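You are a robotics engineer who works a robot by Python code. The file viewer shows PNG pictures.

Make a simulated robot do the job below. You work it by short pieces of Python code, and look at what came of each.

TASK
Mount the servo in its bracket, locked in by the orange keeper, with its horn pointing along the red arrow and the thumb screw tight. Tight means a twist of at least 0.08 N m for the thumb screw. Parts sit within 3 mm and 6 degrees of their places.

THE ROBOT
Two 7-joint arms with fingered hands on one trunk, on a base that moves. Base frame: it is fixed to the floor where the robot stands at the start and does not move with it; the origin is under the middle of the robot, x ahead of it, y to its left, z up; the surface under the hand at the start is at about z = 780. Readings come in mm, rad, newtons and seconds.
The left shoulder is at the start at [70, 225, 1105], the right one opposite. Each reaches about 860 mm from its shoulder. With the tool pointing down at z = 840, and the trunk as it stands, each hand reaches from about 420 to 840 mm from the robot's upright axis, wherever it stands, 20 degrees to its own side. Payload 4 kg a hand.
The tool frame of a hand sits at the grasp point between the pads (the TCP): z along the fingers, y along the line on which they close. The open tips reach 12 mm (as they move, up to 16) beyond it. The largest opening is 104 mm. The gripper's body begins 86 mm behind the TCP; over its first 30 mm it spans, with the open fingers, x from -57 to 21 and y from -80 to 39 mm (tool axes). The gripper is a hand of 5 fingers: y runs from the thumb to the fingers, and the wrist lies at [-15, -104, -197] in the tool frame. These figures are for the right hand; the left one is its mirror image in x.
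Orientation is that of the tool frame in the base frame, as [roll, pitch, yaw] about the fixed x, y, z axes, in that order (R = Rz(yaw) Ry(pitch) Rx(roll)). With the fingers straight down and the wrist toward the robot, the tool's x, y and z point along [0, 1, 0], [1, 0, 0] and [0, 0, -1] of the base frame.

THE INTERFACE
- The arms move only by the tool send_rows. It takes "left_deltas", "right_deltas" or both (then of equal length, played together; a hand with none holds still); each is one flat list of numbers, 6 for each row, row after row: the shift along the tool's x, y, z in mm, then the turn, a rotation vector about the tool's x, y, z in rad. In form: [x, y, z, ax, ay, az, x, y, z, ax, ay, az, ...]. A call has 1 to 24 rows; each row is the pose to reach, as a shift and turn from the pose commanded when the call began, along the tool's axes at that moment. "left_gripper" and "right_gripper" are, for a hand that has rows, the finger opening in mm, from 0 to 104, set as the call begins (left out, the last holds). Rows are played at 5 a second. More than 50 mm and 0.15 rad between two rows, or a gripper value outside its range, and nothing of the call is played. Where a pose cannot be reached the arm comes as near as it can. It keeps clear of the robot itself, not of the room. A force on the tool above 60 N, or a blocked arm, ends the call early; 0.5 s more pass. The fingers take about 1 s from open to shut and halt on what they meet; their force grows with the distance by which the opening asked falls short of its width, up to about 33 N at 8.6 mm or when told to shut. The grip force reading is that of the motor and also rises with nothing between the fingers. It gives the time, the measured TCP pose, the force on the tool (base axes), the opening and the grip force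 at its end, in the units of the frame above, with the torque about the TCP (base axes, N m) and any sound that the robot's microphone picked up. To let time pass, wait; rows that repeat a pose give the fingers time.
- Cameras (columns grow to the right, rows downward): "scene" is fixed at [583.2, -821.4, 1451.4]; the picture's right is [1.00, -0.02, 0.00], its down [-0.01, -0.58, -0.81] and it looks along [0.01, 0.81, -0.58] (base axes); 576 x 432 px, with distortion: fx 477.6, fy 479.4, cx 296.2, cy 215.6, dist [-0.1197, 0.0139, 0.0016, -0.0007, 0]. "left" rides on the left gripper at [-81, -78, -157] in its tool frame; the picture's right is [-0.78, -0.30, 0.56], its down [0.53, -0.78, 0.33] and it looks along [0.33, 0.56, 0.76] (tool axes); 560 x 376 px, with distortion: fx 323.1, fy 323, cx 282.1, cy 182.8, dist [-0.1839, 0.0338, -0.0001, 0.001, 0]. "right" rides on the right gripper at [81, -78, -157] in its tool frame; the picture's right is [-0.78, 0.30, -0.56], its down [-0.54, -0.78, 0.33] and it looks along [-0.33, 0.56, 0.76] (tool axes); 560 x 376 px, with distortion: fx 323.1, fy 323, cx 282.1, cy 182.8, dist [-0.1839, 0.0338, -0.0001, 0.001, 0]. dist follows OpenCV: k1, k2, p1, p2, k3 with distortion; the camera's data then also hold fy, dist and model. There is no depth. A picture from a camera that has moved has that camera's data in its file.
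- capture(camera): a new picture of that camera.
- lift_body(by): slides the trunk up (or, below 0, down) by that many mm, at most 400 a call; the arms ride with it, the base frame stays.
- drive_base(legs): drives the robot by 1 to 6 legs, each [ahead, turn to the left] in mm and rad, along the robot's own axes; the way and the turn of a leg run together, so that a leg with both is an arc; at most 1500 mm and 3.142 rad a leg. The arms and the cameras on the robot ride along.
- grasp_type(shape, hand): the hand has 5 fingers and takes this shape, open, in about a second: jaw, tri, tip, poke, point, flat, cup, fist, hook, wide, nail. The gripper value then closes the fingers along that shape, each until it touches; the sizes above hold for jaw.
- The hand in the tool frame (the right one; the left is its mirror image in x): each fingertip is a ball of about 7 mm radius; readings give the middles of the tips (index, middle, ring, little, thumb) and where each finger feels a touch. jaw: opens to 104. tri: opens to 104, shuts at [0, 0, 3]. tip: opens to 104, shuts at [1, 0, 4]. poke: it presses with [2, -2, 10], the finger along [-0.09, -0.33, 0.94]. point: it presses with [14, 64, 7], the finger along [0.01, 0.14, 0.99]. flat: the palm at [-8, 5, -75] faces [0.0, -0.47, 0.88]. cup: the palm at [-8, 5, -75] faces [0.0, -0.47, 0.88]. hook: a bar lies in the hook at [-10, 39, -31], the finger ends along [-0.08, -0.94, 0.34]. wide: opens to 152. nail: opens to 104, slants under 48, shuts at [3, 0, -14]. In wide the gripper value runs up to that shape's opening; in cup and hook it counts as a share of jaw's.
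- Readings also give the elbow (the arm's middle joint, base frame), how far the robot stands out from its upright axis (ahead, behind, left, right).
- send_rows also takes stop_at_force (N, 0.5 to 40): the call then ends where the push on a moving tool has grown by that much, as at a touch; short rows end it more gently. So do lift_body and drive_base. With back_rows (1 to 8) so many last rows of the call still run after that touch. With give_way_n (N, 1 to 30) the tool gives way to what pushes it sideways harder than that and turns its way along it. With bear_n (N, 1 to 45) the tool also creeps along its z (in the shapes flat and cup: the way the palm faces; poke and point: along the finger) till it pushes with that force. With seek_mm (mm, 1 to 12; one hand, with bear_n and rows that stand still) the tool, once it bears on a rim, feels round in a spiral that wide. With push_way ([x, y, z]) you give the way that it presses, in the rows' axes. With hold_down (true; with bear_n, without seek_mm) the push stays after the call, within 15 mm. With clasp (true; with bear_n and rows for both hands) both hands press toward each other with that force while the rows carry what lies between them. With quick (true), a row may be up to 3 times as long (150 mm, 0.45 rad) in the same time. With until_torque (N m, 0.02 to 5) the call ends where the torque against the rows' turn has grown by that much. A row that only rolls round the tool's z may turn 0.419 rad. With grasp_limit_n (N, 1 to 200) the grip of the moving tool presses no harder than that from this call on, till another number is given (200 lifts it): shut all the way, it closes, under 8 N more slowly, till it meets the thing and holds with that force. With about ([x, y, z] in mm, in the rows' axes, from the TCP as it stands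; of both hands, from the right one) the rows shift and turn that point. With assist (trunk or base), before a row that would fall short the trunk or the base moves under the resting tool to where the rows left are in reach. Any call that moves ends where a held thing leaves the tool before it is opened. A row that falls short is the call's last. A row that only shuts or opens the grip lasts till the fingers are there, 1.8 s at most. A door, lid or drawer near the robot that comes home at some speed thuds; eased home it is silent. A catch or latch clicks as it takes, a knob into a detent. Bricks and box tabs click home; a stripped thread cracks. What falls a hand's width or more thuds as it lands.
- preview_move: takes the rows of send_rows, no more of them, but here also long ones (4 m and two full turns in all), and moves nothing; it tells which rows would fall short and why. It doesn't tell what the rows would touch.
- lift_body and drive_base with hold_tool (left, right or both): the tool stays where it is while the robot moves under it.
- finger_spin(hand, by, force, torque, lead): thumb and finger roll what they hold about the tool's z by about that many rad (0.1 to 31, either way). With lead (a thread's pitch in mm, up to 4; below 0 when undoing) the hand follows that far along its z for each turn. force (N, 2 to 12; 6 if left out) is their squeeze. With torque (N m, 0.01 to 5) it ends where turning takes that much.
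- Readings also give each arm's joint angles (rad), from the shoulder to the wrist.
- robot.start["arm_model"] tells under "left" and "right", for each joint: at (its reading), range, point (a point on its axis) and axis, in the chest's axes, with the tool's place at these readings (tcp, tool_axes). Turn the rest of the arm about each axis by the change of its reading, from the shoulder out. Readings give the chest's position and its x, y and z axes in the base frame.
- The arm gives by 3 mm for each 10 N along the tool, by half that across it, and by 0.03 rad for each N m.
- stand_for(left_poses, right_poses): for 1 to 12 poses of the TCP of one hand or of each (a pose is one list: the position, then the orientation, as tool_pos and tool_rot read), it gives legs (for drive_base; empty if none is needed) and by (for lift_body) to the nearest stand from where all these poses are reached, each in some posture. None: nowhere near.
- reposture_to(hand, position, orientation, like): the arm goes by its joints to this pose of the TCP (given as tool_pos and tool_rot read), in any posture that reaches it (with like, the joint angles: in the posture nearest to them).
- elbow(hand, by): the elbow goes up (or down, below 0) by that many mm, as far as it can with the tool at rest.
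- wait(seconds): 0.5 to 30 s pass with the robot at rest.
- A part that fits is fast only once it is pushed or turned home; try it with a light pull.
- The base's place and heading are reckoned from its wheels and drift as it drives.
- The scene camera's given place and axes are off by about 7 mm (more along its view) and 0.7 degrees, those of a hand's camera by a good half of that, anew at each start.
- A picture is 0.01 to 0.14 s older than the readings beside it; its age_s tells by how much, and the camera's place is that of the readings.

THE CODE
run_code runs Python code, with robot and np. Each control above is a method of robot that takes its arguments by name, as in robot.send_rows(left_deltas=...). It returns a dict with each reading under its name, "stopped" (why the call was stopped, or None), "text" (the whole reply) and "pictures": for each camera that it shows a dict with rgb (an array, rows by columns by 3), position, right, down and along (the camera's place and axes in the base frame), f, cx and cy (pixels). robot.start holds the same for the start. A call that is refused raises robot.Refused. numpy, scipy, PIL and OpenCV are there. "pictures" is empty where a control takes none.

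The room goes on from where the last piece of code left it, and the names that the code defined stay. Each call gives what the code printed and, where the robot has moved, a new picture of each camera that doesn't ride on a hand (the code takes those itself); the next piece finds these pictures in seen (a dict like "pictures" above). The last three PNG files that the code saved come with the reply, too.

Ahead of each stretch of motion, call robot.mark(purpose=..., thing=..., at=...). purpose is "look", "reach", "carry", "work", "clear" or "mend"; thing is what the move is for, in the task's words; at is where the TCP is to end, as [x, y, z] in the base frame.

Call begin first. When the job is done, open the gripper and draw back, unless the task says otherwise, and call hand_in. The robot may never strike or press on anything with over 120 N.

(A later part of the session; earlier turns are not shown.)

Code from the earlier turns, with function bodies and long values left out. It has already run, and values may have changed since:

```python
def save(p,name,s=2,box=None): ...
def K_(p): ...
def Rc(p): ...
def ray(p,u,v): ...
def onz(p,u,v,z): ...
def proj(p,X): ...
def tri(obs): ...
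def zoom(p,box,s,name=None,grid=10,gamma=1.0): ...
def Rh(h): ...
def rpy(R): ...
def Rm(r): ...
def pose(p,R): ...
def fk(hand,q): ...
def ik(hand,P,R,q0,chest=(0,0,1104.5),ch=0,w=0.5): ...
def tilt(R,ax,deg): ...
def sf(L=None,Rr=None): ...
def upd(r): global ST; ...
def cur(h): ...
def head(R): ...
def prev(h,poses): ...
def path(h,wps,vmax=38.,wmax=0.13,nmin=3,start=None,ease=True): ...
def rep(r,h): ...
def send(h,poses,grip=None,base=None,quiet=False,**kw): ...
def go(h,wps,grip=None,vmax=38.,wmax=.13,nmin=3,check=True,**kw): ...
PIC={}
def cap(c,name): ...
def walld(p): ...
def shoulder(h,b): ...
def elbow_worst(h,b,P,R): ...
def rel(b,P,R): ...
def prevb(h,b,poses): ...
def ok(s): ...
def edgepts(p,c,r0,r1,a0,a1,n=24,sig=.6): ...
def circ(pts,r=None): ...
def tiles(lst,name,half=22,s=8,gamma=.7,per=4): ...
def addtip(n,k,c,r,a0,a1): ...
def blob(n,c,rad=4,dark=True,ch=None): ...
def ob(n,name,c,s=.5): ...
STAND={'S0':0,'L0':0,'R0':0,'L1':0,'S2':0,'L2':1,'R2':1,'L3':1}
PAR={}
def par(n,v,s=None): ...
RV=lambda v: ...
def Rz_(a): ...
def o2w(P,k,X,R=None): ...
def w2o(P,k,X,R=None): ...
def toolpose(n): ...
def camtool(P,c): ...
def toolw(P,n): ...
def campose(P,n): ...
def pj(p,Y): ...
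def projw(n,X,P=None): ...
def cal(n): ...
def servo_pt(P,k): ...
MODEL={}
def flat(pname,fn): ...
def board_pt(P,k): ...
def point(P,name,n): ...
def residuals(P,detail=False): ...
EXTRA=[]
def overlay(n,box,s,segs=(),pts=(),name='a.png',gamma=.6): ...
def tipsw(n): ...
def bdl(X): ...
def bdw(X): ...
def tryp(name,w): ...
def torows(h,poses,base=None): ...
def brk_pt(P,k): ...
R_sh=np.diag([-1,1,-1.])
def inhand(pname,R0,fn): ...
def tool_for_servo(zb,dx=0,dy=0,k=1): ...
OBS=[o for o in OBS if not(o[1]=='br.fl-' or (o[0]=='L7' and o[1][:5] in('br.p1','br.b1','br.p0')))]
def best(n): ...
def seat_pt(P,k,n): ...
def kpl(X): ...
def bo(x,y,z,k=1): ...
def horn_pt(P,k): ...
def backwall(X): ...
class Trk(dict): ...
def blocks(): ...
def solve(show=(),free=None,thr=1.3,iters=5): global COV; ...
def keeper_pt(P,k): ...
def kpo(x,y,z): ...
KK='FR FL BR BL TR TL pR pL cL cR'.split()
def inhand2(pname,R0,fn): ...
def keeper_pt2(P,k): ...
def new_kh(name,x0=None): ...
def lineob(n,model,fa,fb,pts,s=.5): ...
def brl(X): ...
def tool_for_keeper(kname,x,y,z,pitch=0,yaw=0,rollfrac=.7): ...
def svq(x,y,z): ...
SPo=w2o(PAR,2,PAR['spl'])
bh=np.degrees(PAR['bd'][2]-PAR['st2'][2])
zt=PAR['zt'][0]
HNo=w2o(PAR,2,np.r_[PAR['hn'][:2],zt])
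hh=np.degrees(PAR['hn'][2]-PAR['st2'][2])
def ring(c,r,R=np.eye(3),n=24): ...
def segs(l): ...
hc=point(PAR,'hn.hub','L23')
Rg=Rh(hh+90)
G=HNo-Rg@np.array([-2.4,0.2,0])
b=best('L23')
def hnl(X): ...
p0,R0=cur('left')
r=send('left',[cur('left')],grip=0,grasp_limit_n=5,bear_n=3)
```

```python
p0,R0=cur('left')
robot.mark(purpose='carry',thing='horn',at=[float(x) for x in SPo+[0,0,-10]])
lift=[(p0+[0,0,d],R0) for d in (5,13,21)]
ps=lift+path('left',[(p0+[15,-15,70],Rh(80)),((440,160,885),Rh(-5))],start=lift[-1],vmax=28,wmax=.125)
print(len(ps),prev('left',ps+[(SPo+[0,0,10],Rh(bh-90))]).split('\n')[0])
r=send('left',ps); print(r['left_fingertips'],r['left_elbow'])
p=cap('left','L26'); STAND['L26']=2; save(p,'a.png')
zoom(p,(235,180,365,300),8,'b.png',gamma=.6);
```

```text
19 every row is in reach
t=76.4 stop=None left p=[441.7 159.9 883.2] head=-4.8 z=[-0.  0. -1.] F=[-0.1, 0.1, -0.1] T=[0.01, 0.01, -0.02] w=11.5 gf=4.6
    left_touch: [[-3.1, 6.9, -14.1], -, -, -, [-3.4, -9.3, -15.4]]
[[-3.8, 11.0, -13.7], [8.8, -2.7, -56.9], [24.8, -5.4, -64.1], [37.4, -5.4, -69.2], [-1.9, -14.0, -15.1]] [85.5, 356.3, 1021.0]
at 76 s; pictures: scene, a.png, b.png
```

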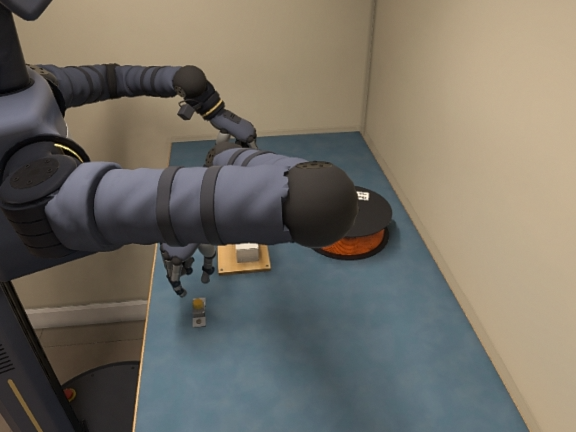

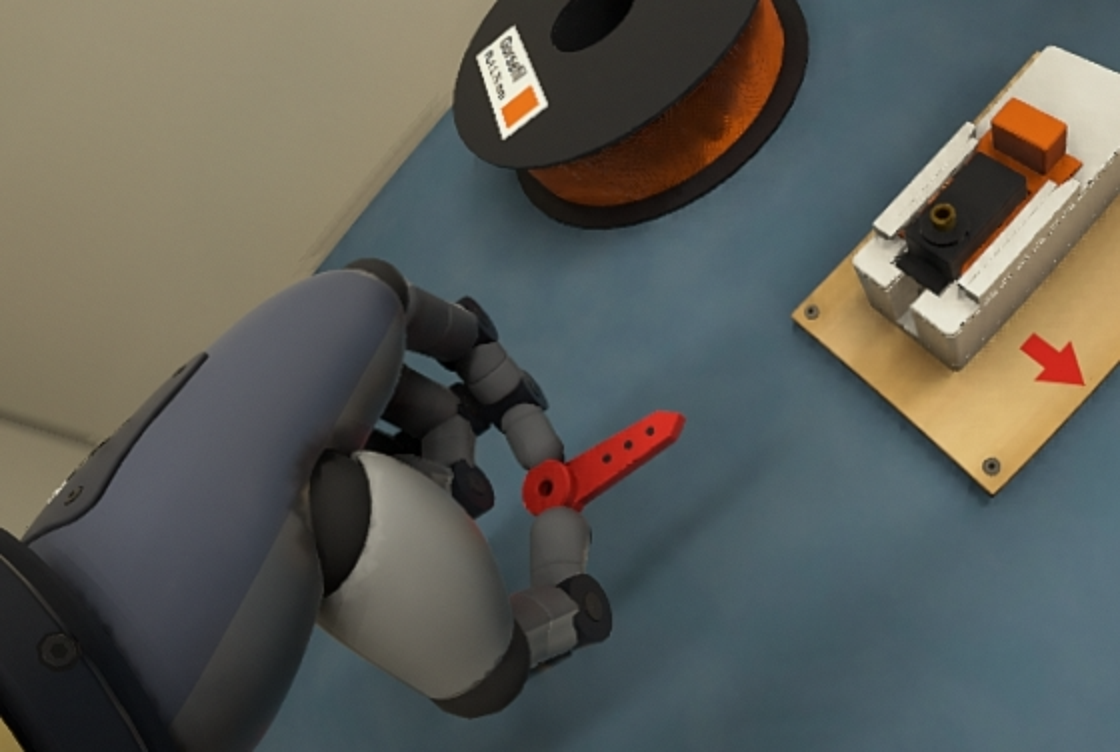

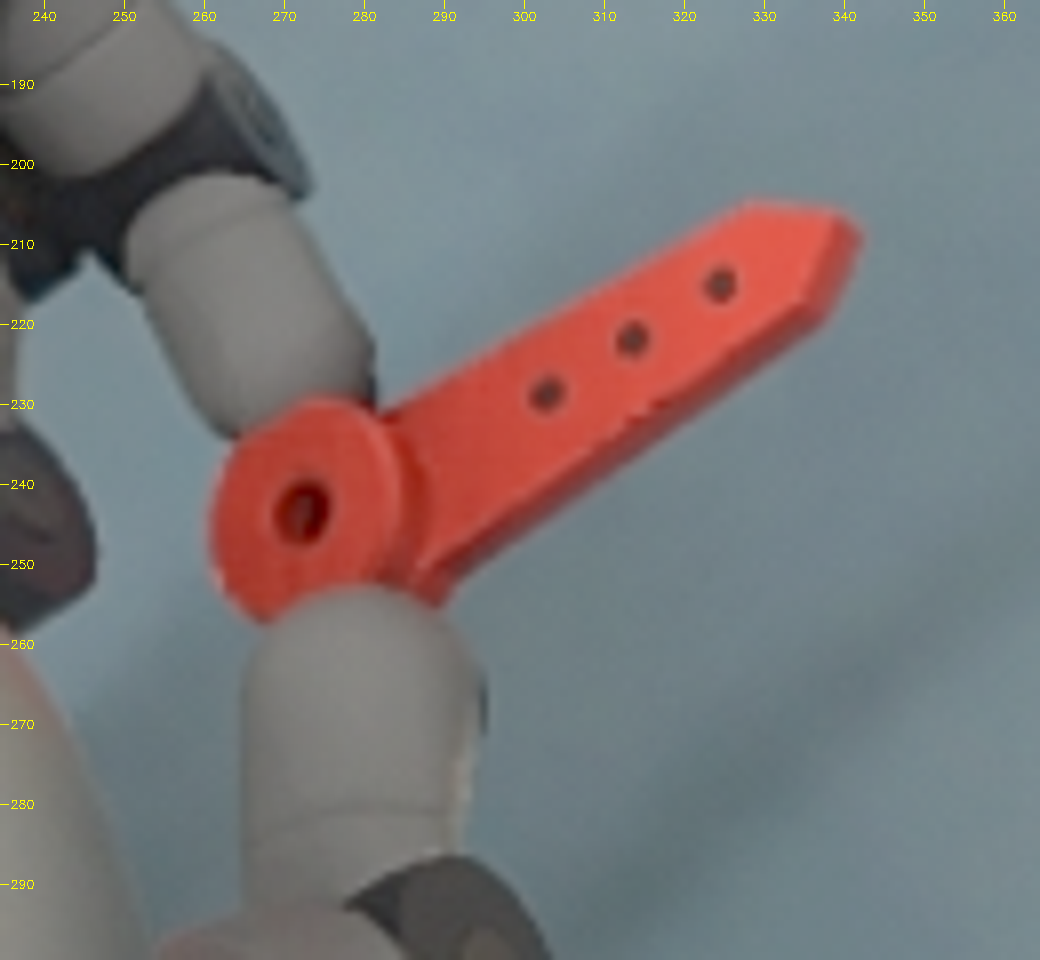

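```python
def new_hh(name,x0): MODEL[name]=inhand2(name,R_sh,lambda P,k:horn_pt(P,k) if isinstance(k,str) else np.array(k,float)); par(name,x0,[2,2,.8,.025,.025,.1])
def hornobs(n,name):
    for k,rad in [('hub',6.5),('h1',3.6),('h2',3.6),('h3',3.6)]:
        c=projw(n,point(PAR,name+'.'+k,n))[0]; x=blob(n,c,rad+1.5,ch=(1,0,0)); x=blob(n,x,rad,ch=(1,0,0)); print(k,c,x); ob(n,name+'.'+k,x,.3 if k!='hub' else .5)
new_hh('hh26',[-3,-.8,-7.2,0,0,.015]); hornobs('L26','hh26')
for name in ['b1','b2']:
    c=projw('L26',point(PAR,'bd.'+name,'L26'))[0]; x=blob('L26',c,5); print(name,c,x); ob('L26','bd.'+name,x,.35)
zoom(PIC['L26'],(450,85,500,135),14,'b.png',gamma=.6)
print(projw('L26',PAR['spl']),projw('L26',[PAR['arrowtip'],PAR['arrowtail']]))
ob('L26','sp.S',(471.3,106.2),.5)
solve(['hh26','spl','hnd','zt'],thr=2)
def tool_for_horn(name,dz,dx=0,dy=0,yaw=0):
    """horn's bottom centre dz over the spline's top"""
    c=PAR['spl']+Rz_(PAR['bd'][2])@[dx,dy,dz]; Rk=Rz_(PAR['bd'][2]+np.pi+np.radians(yaw)); d=PAR[name]
    Rt=Rk@(RV(d[3:])@R_sh).T; return w2o(PAR,2,c-Rt@d[:3],Rt)
tg=tool_for_horn('hh26',14); print(tg[0],head(tg[1]),tg[1][:,2])
a=PAR['arrowtip']-PAR['arrowtail']; print('arrow vs board',np.degrees(np.arctan2(-a[1],-a[0])-PAR['bd'][2]))
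```

```text
hub [271.85 244.44] [272.72 243.37]
h1 [303.31 230.5 ] [302.91 228.83]
h2 [314.07 224.23] [313.62 222.02]
h3 [325.11 217.75] [324.59 215.14]
b1 [496.57 232.79] [495.32 232.86]
b2 [406.4  155.48] [405.4  155.69]
[[471.61 105.84]] [[543.46 192.1 ]
 [513.59 169.76]]
cost 109.9 iters 3
hh26 [-3.4285, -0.3609, -6.9573, -0.0002, -0.0053, -0.0181] +- [0.644, 0.636, 0.731, 0.024, 0.023, 0.017]
spl [478.239, 14.9703, 844.6446] +- [0.529, 0.561, 0.498]
hnd [8.871, 4.3263, 17.9755, 6.9812, 41.3139] +- [0.921, 0.943, 0.264, 0.087, 0.443]
zt [780.6001] +- [0.664]
[('L0', 'tip4', [0.2, -2.3]), ('R0', 'tip4', [-2.2, -2.4]), ('L23', 'tip4', [0.1, -2.1])]
[467.59  20.02 851.71] -81.18243777893638 [ 0.01  0.   -1.  ]
arrow vs board 0.8157863685004146
at 76 s; pictures: b.png
```

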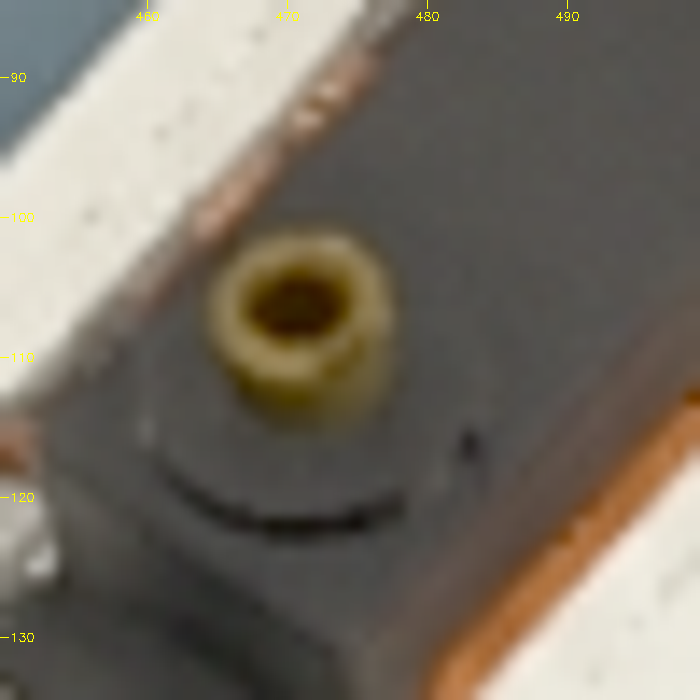

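```python
OBS=[o if (o[0],o[1])!=('L26','sp.S') else ('L26','sp.S',470.9,106.3,.4) for o in OBS]
tg=tool_for_horn('hh26',32)
robot.mark(purpose='carry',thing='horn',at=[float(x) for x in tool_for_horn('hh26',-5)[0]])
r=go('left',[tg],vmax=28,wmax=.125); print(r['left_fingertips'],r['left_elbow'],r['left_joint angles'])
p=cap('left','L27'); STAND['L27']=2; save(p,'a.png')
overlay('L27',(245,180,375,300),9,pts=[PAR['spl']]+[point(PAR,'hh26.'+k,'L27') for k in 'hub h1 h2 h3 tip'.split()],gamma=.6,name='b.png');
```

```text
t=79.7 stop=None left p=[466.9  19.5 870.6] head=-81.1 z=[ 0. -0. -1.] F=[-0.9, 0.3, -0.1] T=[0.0, 0.0, 0.0] w=11.5 gf=4.9
    left_touch: [[-3.0, 8.0, -14.0], -, -, -, [-2.7, -8.9, -15.6]]
[[-3.8, 11.0, -13.7], [8.8, -2.7, -56.9], [24.8, -5.4, -64.1], [37.4, -5.4, -69.2], [-1.9, -14.0, -15.1]] [214.0, 300.9, 1004.4] [1.185, 0.461, -1.23, 1.78, 1.696, -1.304, -0.754]
at 80 s; pictures: scene, a.png, b.png
```

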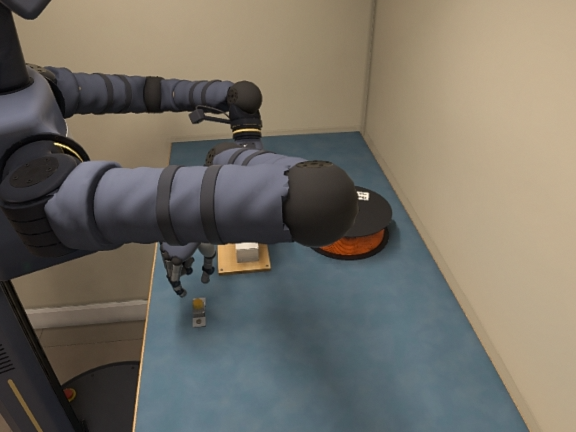

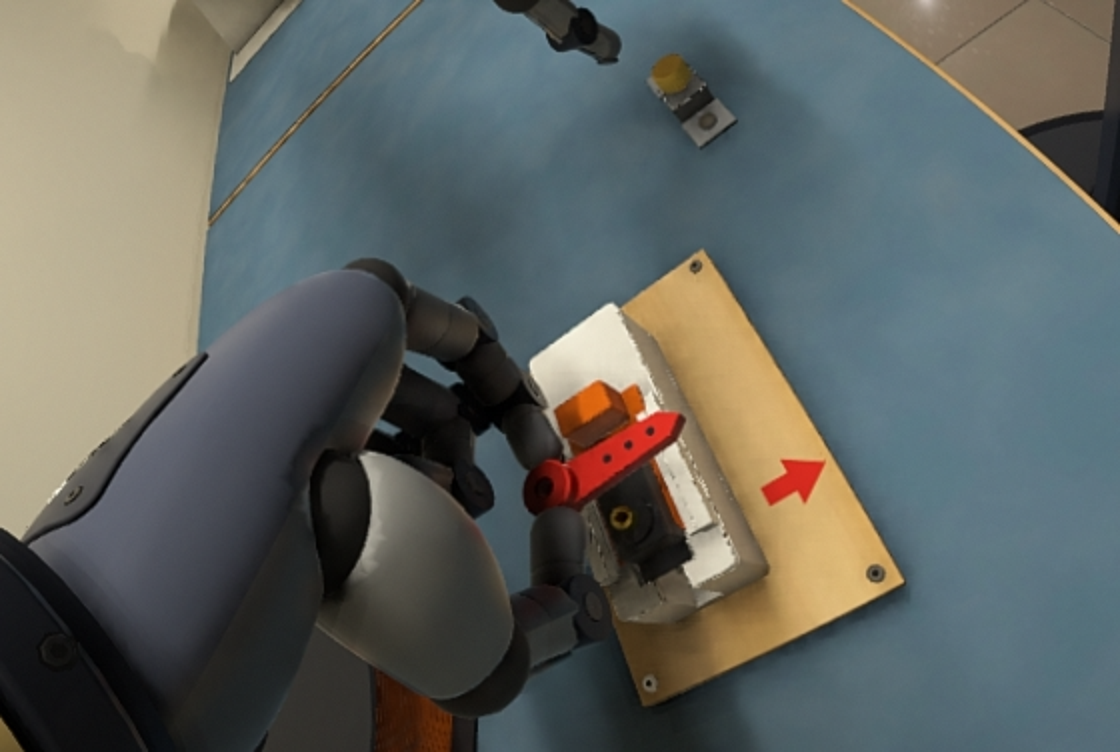

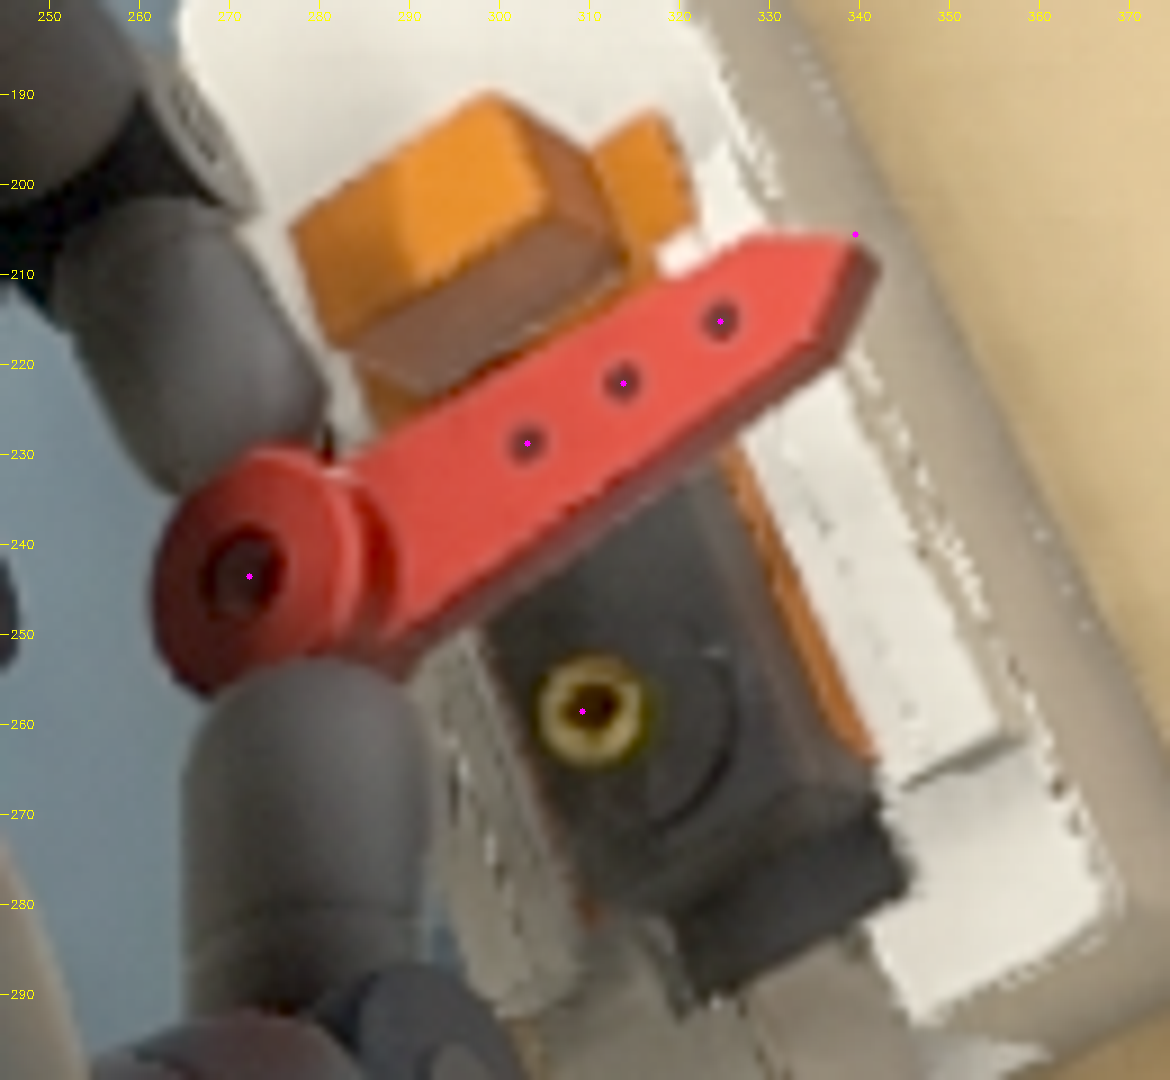

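```python
ob('L27','sp.S',(310.1,258.4),.35)
for k,c in [('hub',(272,243.3)),('h1',(302.9,228.7)),('h2',(313.6,221.9)),('h3',(324.5,215.1))]: ob('L27','hh26.'+k,c,.4)
for name,rad in [('b1',5.8),('b2',4.6),('b4',4.4)]:
    c=projw('L27',point(PAR,'bd.'+name,'L27'))[0]; x=blob('L27',c,rad); print(name,c,x); ob('L27','bd.'+name,x,.35 if name!='b2' else .6)
ob('L27','scr',(333.5,33),1.)
solve(['hh26','spl','e_L27'],thr=2)
print('horn bottom - spline',Rz_(-PAR['bd'][2])@(MODEL['hh26'](PAR,(0,0,0),'L27')-PAR['spl']))
b=best('L27')
ps=[tool_for_horn('hh26',d) for d in (28,23,18,13,9,6,3.5,1.5,0,-1.5,-3,-4.5,-6)]
r=send('left',ps,base=b,stop_at_force=2.5); print(r['left_fingertips'])
p=cap('left','L28'); STAND['L28']=2
print('horn bottom - spline',Rz_(-PAR['bd'][2])@(MODEL['hh26'](PAR,(0,0,0),'L28')-PAR['spl']))
overlay('L28',(235,170,365,300),9,pts=[PAR['spl']]+[point(PAR,'hh26.'+k,'L28') for k in 'hub h1 h2 h3 tip'.split()],gamma=.6,name='b.png');
```

```text
b1 [436.52 286.55] [437.45 286.47]
b2 [324.08 341.46] [323.69 341.23]
b4 [346.54 132.89] [347.4  132.88]
cost 111.8 iters 3
hh26 [-3.4007, -0.4534, -6.9705, 0.0001, -0.0046, -0.0164] +- [0.64, 0.595, 0.712, 0.024, 0.023, 0.015]
spl [478.2572, 15.0104, 844.5096] +- [0.507, 0.531, 0.468]
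e_L27 [0.264, 0.0068, 0.1069, -0.0003, 0.0001, 0.0003] +- [0.286, 0.281, 0.333, 0.001, 0.001, 0.001]
[('R0', 'kp.FR', [-0.1, -2.0]), ('L0', 'tip4', [0.3, -2.5]), ('R0', 'tip4', [-2.4, -2.3]), ('L23', 'tip4', [0.1, -2.3])]
horn bottom - spline [-1.01 -1.08 33.04]
t=82.5 stop=stopped in row 11 (left hand): the force on the tool changed by as much as was asked; the commanded pose now lies on the row's line, as far along as the tool got left p=[467.3  21.6 838. ] head=-81.2 z=[ 0.    0.01 -1.  ] F=[-1.3, -0.5, 1.2] T=[0.0, 0.0, 0.0] w=12.1 gf=5.1
    left_touch: [[-3.3, 7.0, -12.3], -, -, -, [-3.7, -8.5, -14.4]]
[[-3.8, 11.0, -13.7], [8.8, -2.7, -56.9], [24.8, -5.4, -64.1], [37.4, -5.4, -69.2], [-3.1, -13.9, -14.8]]
horn bottom - spline [ 0.25  1.08 -0.07]
at 82 s; pictures: scene, b.png
```

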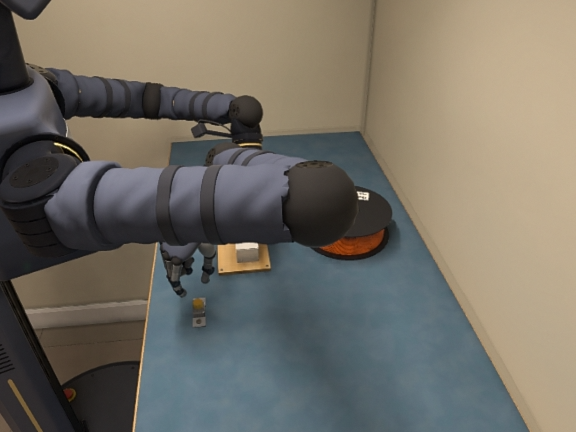

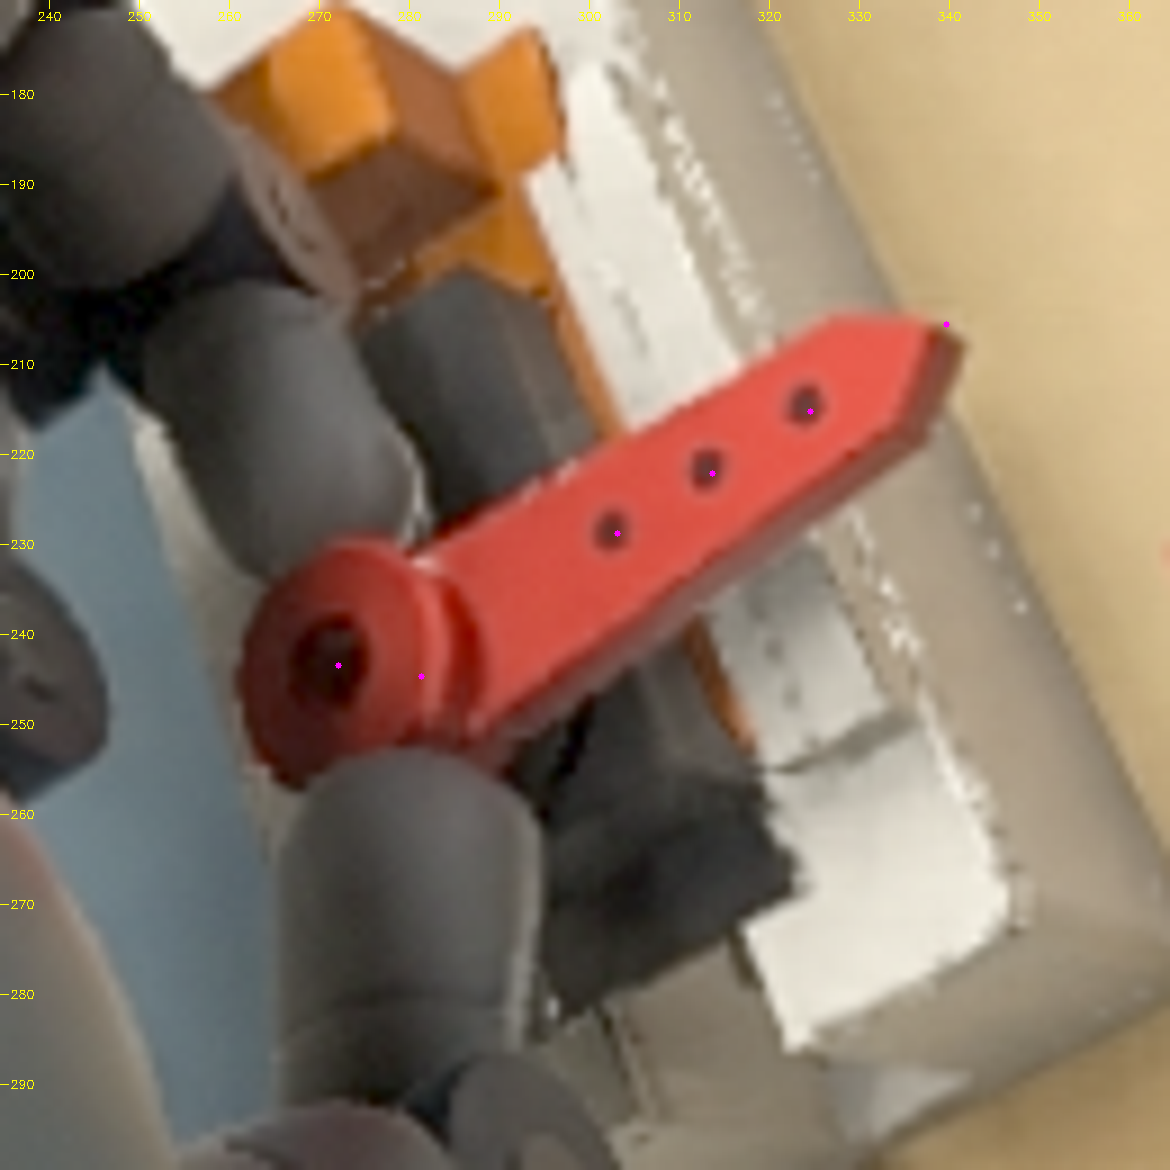

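```python
def boardobs(n,names=('b1','b2','b3','b4'),tol=2.5):
    for name in names:
        X=point(PAR,'bd.'+name,n); c=projw(n,X)[0]
        if not(6<c[0]<553 and 6<c[1]<369): continue
        rad=4.0*323/np.linalg.norm(X-campose(PAR,n)[0])
        x=blob(n,c,rad+.3); good=np.linalg.norm(x-c)<tol; print(name,c,x,good)
        if good: ob(n,'bd.'+name,x,.35)
boardobs('L28',('b1','b4'))
new_hh('hh28',PAR['hh26']); EXTRA.append(lambda P:(P['hh28']-P['hh26'])/[.4,.4,.4,.01,.02,.03])
for k,c in [('hub',(271.4,243)),('h1',(302.3,228.3)),('h2',(313,221.5)),('h3',(323.9,214.5))]: ob('L28','hh28.'+k,c,.4)
solve(['hh28','spl','e_L28'],thr=2.6)
print('horn bottom - spline',Rz_(-PAR['bd'][2])@(MODEL['hh28'](PAR,(0,0,0),'L28')-PAR['spl']))
d=MODEL['hh28'](PAR,(40,0,0),'L28')-MODEL['hh28'](PAR,(0,0,0),'L28'); print(np.degrees(np.arctan2(-d[1],-d[0])-PAR['bd'][2]),d[2])
save(PIC['L28'],'a.png')
```

```text
b1 [428.44 277.22] [428.76 278.37] True
b4 [330.17 110.75] [330.71 111.58] True
cost 113.2 iters 3
hh28 [-3.3018, -0.2471, -7.0805, 0.0009, -0.0056, -0.0213] +- [0.557, 0.536, 0.551, 0.018, 0.018, 0.014]
spl [478.2685, 14.9755, 844.4483] +- [0.506, 0.527, 0.463]
e_L28 [-0.0379, -0.3942, 0.1951, -0.0003, 0.0001, 0.0003] +- [0.262, 0.274, 0.349, 0.001, 0.001, 0.001]
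[]
horn bottom - spline [0.22 0.38 0.29]
0.20181476086567696 0.0493348248115808
at 82 s; pictures: a.png
```

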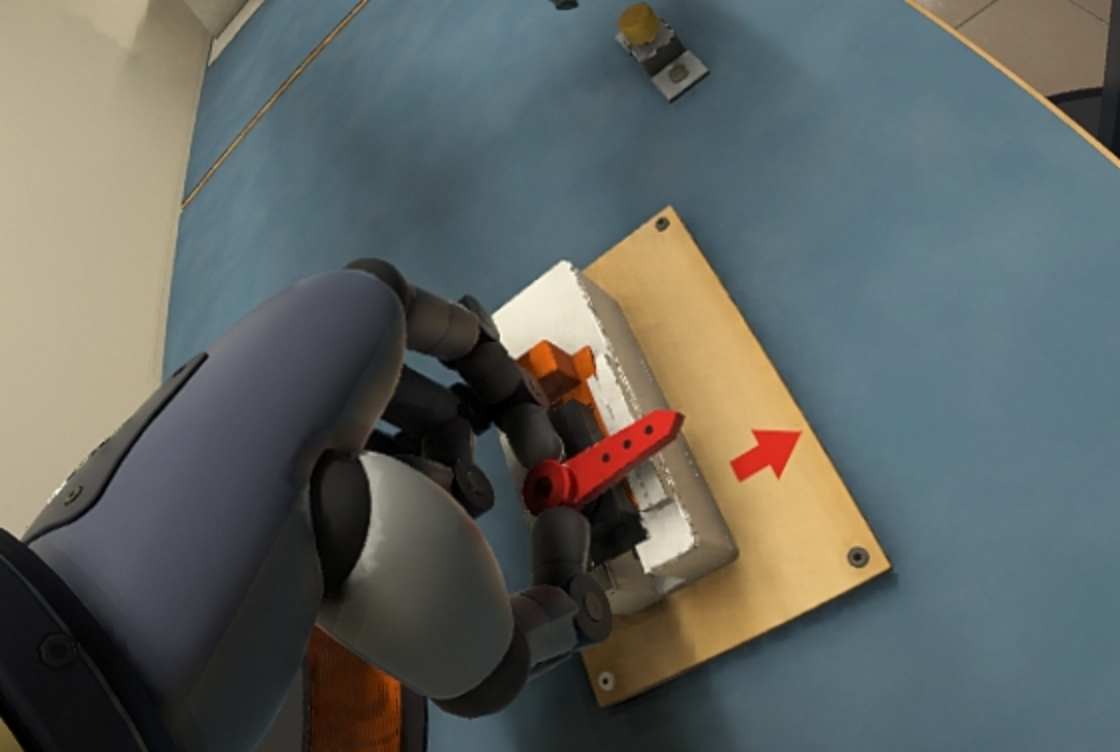

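```python
p0,R0=cur('left'); Zb=Rz_(PAR['bd'][2]-PAR['st2'][2])
robot.mark(purpose='work',thing='horn',at=[float(x) for x in p0+[0,-.6,-5]])
ps=[(p0+Zb@[x,y,0],R0) for x,y in [(-.1,-.3),(-.25,-.6),(-.35,-.85),(-.35,-.85),(-.35,-.85),(-.35,-.85)]]
r=send('left',ps,bear_n=2.5); print(r['left_fingertips'])
def hornrep(n,name='hh28'):
    p=cap('left',n); STAND[n]=2
    print('horn bottom - spline',Rz_(-PAR['bd'][2])@(MODEL[name](PAR,(0,0,0),n)-PAR['spl']))
    overlay(n,(235,170,365,300),9,pts=[PAR['spl']]+[point(PAR,name+'.'+k,n) for k in 'hub h1 h2 h3 tip'.split()],gamma=.6,name='b.png')
hornrep('L29')
```

```text
t=83.8 stop=None left p=[466.8  20.1 834.6] head=-81.2 z=[ 0.    0.01 -1.  ] F=[0.4, -1.5, -0.8] T=[-0.02, -0.03, 0.0] w=12.2 gf=5.2
    left_mean force: [0.61, -1.31, 0.89]
    left_touch: [[-4.1, 7.0, -12.2], -, -, -, [-3.1, -8.8, -15.2]]
    right_mean force: [0.06, -0.29, -0.41]
[[-3.8, 11.0, -13.7], [8.8, -2.7, -56.9], [24.8, -5.4, -64.1], [37.4, -5.4, -69.2], [-1.8, -13.9, -15.5]]
horn bottom - spline [-0.73 -0.41 -2.68]
at 84 s; pictures: scene, b.png
```

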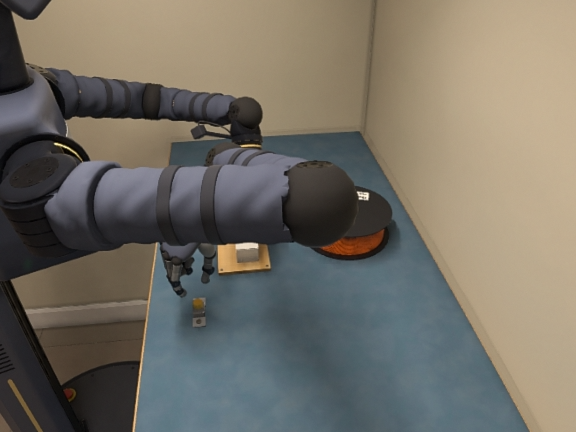

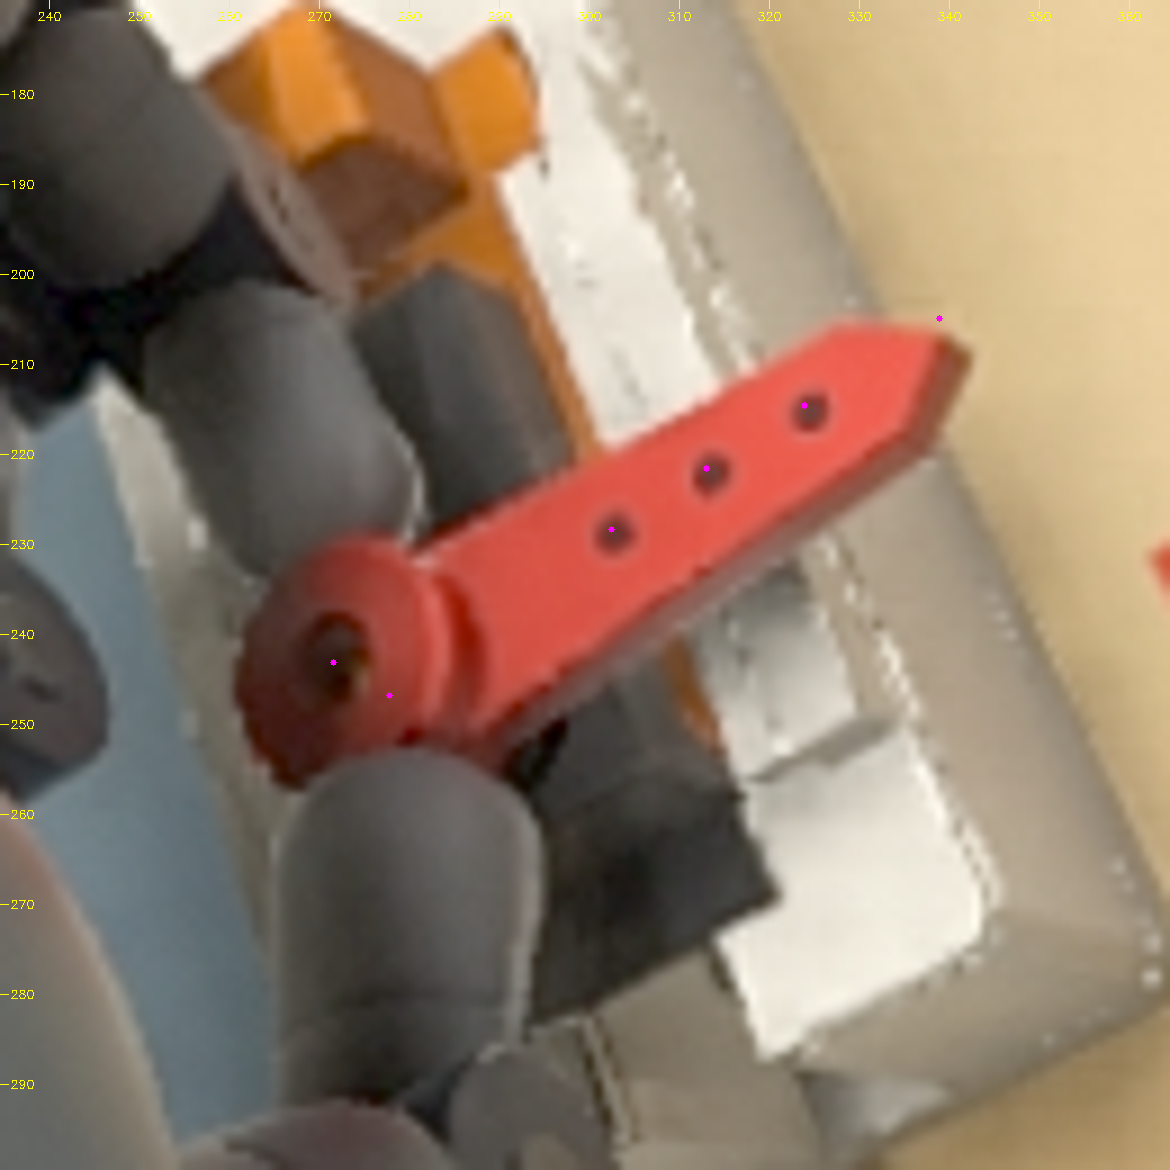

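```python
p0,R0=cur('left')
r=send('left',[(p0+[0,-.3,0],R0)]*7,bear_n=5); print(r['left_fingertips'])
print([l for l in r['text'].split('\n') if not l.startswith(('left','right','chest'))])
hornrep('L30')
```

```text
t=85.5 stop=None left p=[466.9  19.9 831.9] head=-81.2 z=[ 0.01  0.   -1.  ] F=[-0.6, 0.2, 4.7] T=[-0.08, 0.01, -0.02] w=12.4 gf=4.7
    left_mean force: [-0.26, 0.0, 4.0]
    left_touch: [[-3.3, 6.9, -12.9], -, -, -, [-3.1, -9.2, -15.4]]
    right_mean force: [0.1, 0.07, -0.03]
    heard: snap
[[-3.2, 11.3, -15.1], [8.8, -2.7, -56.9], [24.8, -5.4, -64.1], [37.4, -5.4, -69.2], [-1.8, -13.9, -15.5]]
['time_s: 85.5', 'trunk travel left (down, up): [-609.0, 331.0]', 'robot x, y, heading: [101.0, -187.5, 0.557]', 'stands out: [531.0, 270.0, 424.0, 502.0]', 'heard: snap', 'stops so far: 1']
horn bottom - spline [-0.24 -0.28 -5.76]
at 85 s; pictures: scene, b.png
```

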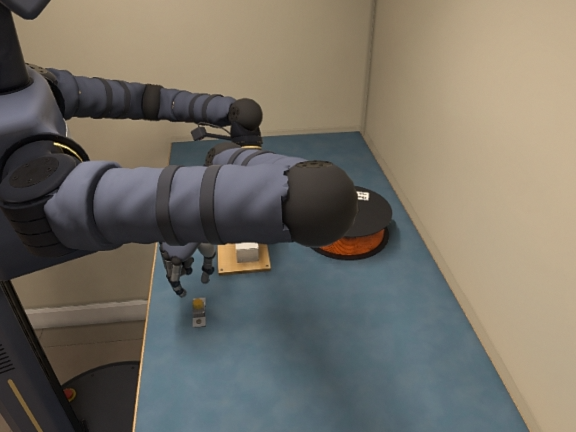

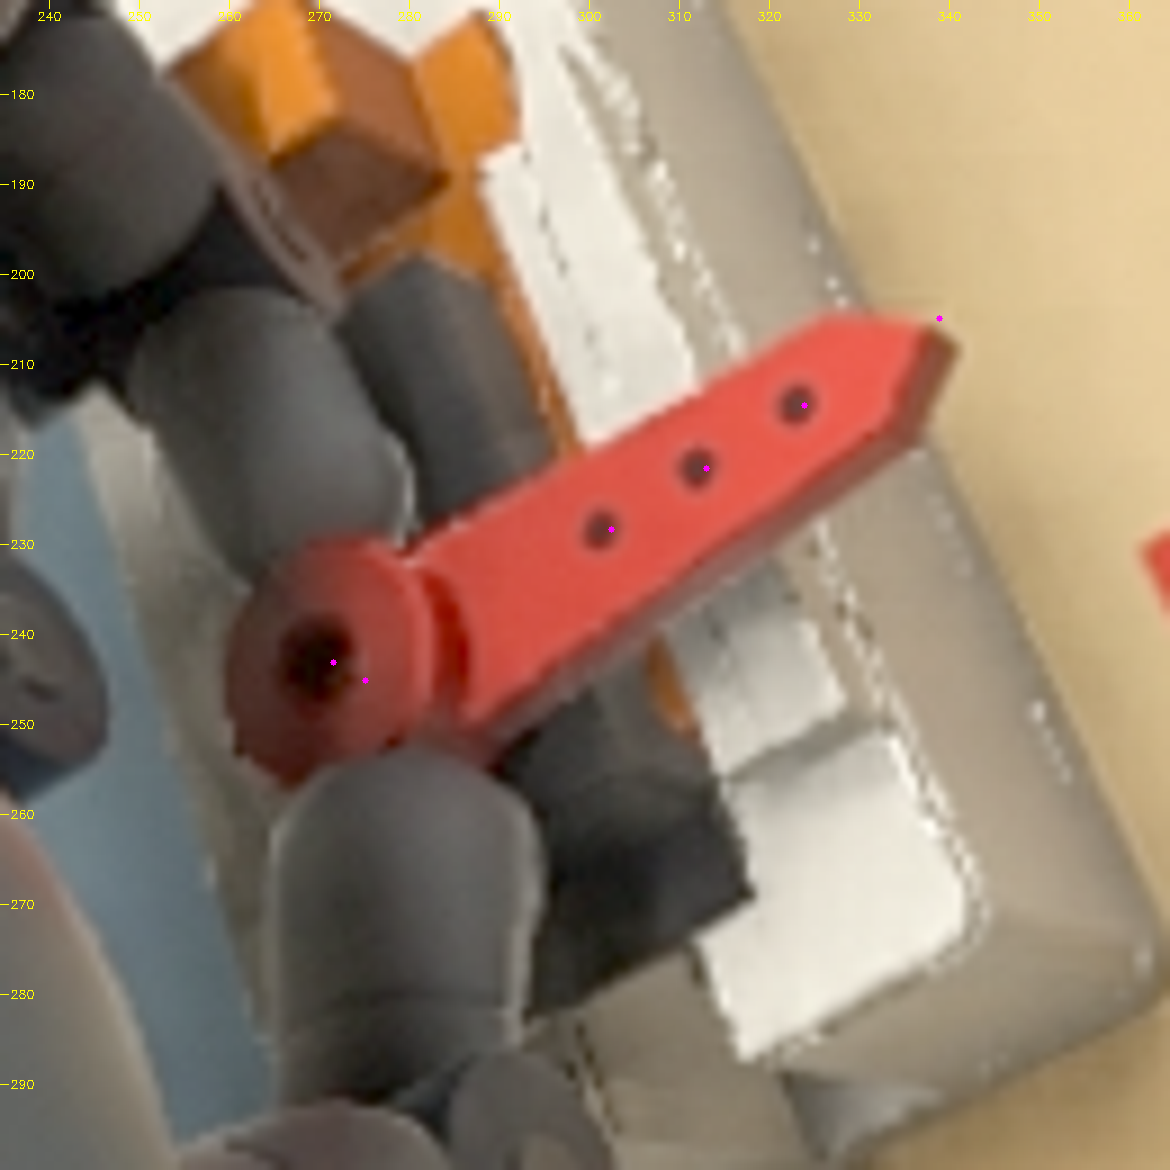

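```python
p0,R0=cur('left')
robot.mark(purpose='clear',thing='horn',at=[float(x) for x in p0+[0,0,34]])
r=send('left',[(p0+[0,0,d],R0) for d in (1.5,2.5,8,20,30,34)],grip=26); print(r['left_fingertips'])
p=cap('left','L31'); STAND['L31']=2
def horn_on(P,k,n):
    d=P['hon']; q=horn_pt(P,k) if isinstance(k,str) else np.array(k,float)
    return P['spl']+Rz_(P['bd'][2])@(d[:3]+RV(d[3:])@Rz_(np.pi)@q)
MODEL['hon']=horn_on; par('hon',[0,0,-5.5,0,0,0],[.3,.3,1,.01,.01,.2])
hornobs('L31','hon'); boardobs('L31',('b1','b4'))
solve(['hon'],thr=2.6); print('horn angle off arrow',np.degrees(PAR['hon'][5]))
overlay('L31',(260,180,420,300),8,pts=[point(PAR,'hon.'+k,'L31') for k in 'hub h1 h2 h3 tip'.split()],gamma=.7,name='b.png');
```

```text
t=87.1 stop=None left p=[467.2  19.9 864.2] head=-81.2 z=[ 0.01  0.   -1.  ] F=[-0.3, -0.3, 0.9] T=[-0.01, 0.0, -0.02] w=25.6 gf=0.1
[[-2.0, 20.4, -13.3], [8.6, -4.0, -46.5], [24.5, -6.8, -56.4], [35.4, -7.2, -62.2], [-1.8, -20.3, -14.5]]
hub [301.94 255.52] [299.33 254.8 ]
h1 [329.29 242.71] [327.89 241.15]
h2 [338.82 237.  ] [337.49 235.32]
h3 [348.54 231.13] [347.38 229.32]
b1 [435.89 284.73] [435.13 284.26] True
b4 [343.86 128.28] [343.29 127.83] True
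cost 117.0 iters 3
hon [-0.0579, -0.0641, -4.4819, 0.0003, -0.0024, 0.0112] +- [0.254, 0.261, 0.795, 0.01, 0.01, 0.012]
[]
horn angle off arrow 0.641684636889345
at 87 s; pictures: scene, b.png
```

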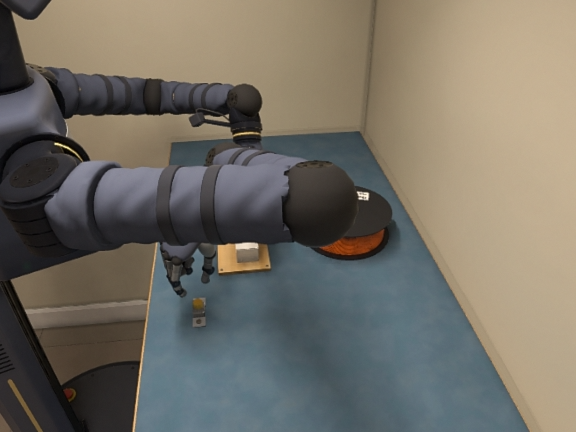

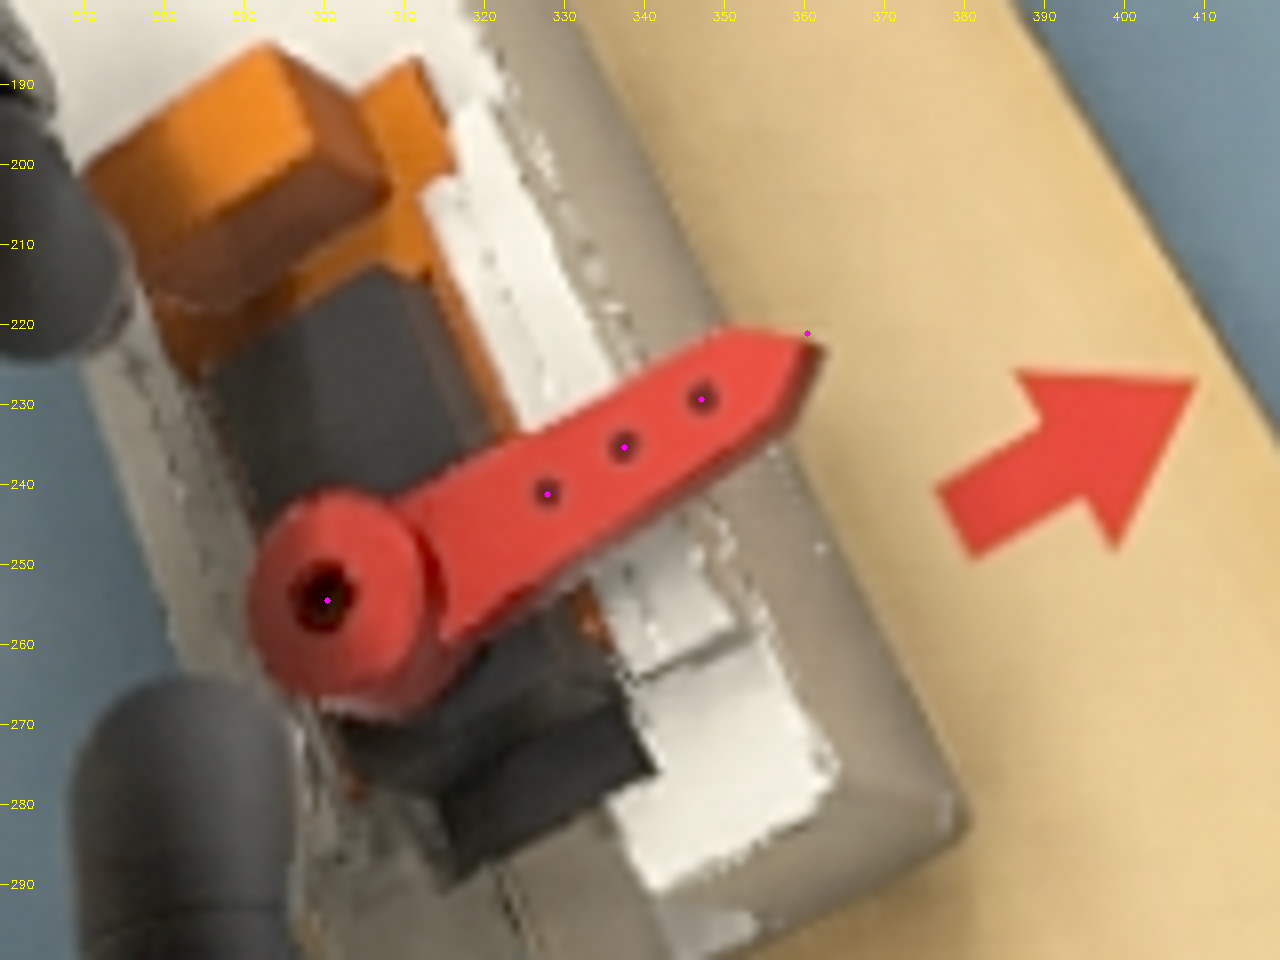

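```python
def keeper_on(pn):
    def f(P,k,n):
        d=P[pn]; return MODEL['brf'](P,d[:3]+RV(d[3:])@Rz_(np.pi/2)@keeper_pt2(P,k),n)
    return f
MODEL['kon']=keeper_on('kon'); par('kon',[0,-11.5,0,0,0,0],[1,3,.3,.01,.01,.03])
for k,c in dict(BL=(292.8,184.2),FL=(298.8,197.5),BR=(269.6,199.8),pL=(311.5,186.3)).items(): ob('L31','kon.'+k,c,.5)
ob('R22','kon.pR',(245.3,309),.5); ob('R22','kon.cR',(272.5,316.3),.7)
solve(['kon'],thr=2.6)
p0,R0=cur('left'); Rp=Rh(bh-90)
tipc=np.array([-1.8,46.5,3.8])
def tcp_for_index(y,z): return bo(0,y,z,2)-Rp@tipc
robot.mark(purpose='reach',thing='orange keeper',at=[float(x) for x in tcp_for_index(-30,11.5)])
A=tcp_for_index(-31,36); B=tcp_for_index(-30,11.5); print(p0,A,B)
ps=[(p0+(A-p0)*s,Rp) for s in (.25,.6,.9)]+[(A+(B-A)*s,Rp) for s in (.15,.45,.75,.93,1)]
r=send('left',ps,grip=80,grasp_limit_n=200); print(r['left_fingertips'])
p=cap('left','L32'); STAND['L32']=2
print([brl(t) for t in tipsw('L32')])
overlay('L32',(200,120,420,376),4.5,pts=[point(PAR,'kon.'+k,'L32') for k in KK]+tipsw('L32'),gamma=.7,name='b.png');
```

```text
cost 121.3 iters 3
kon [-0.6661, -11.578, 0.1298, 0.0085, -0.0009, 0.0064] +- [0.294, 0.295, 0.282, 0.01, 0.009, 0.013]
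[]
[467.2  19.9 864.2] [468.47   3.81 865.58] [468.3    4.79 841.08]
t=89.1 stop=None left p=[468.5   5.2 840. ] head=-80.2 z=[ 0. -0. -1.] F=[1.1, -0.2, 0.5] T=[0.01, 0.0, 0.03] w=80.7 gf=0.0
[[0.4, 47.4, 3.9], [8.6, -4.0, -46.5], [24.5, -6.8, -56.4], [35.4, -7.2, -62.2], [-0.3, -47.9, 2.9]]
[array([  1.95, -31.14,  10.74]), array([10.04, 20.48, 60.93]), array([ 1.17, 64.17, 11.34])]
at 89 s; pictures: scene, b.png
```

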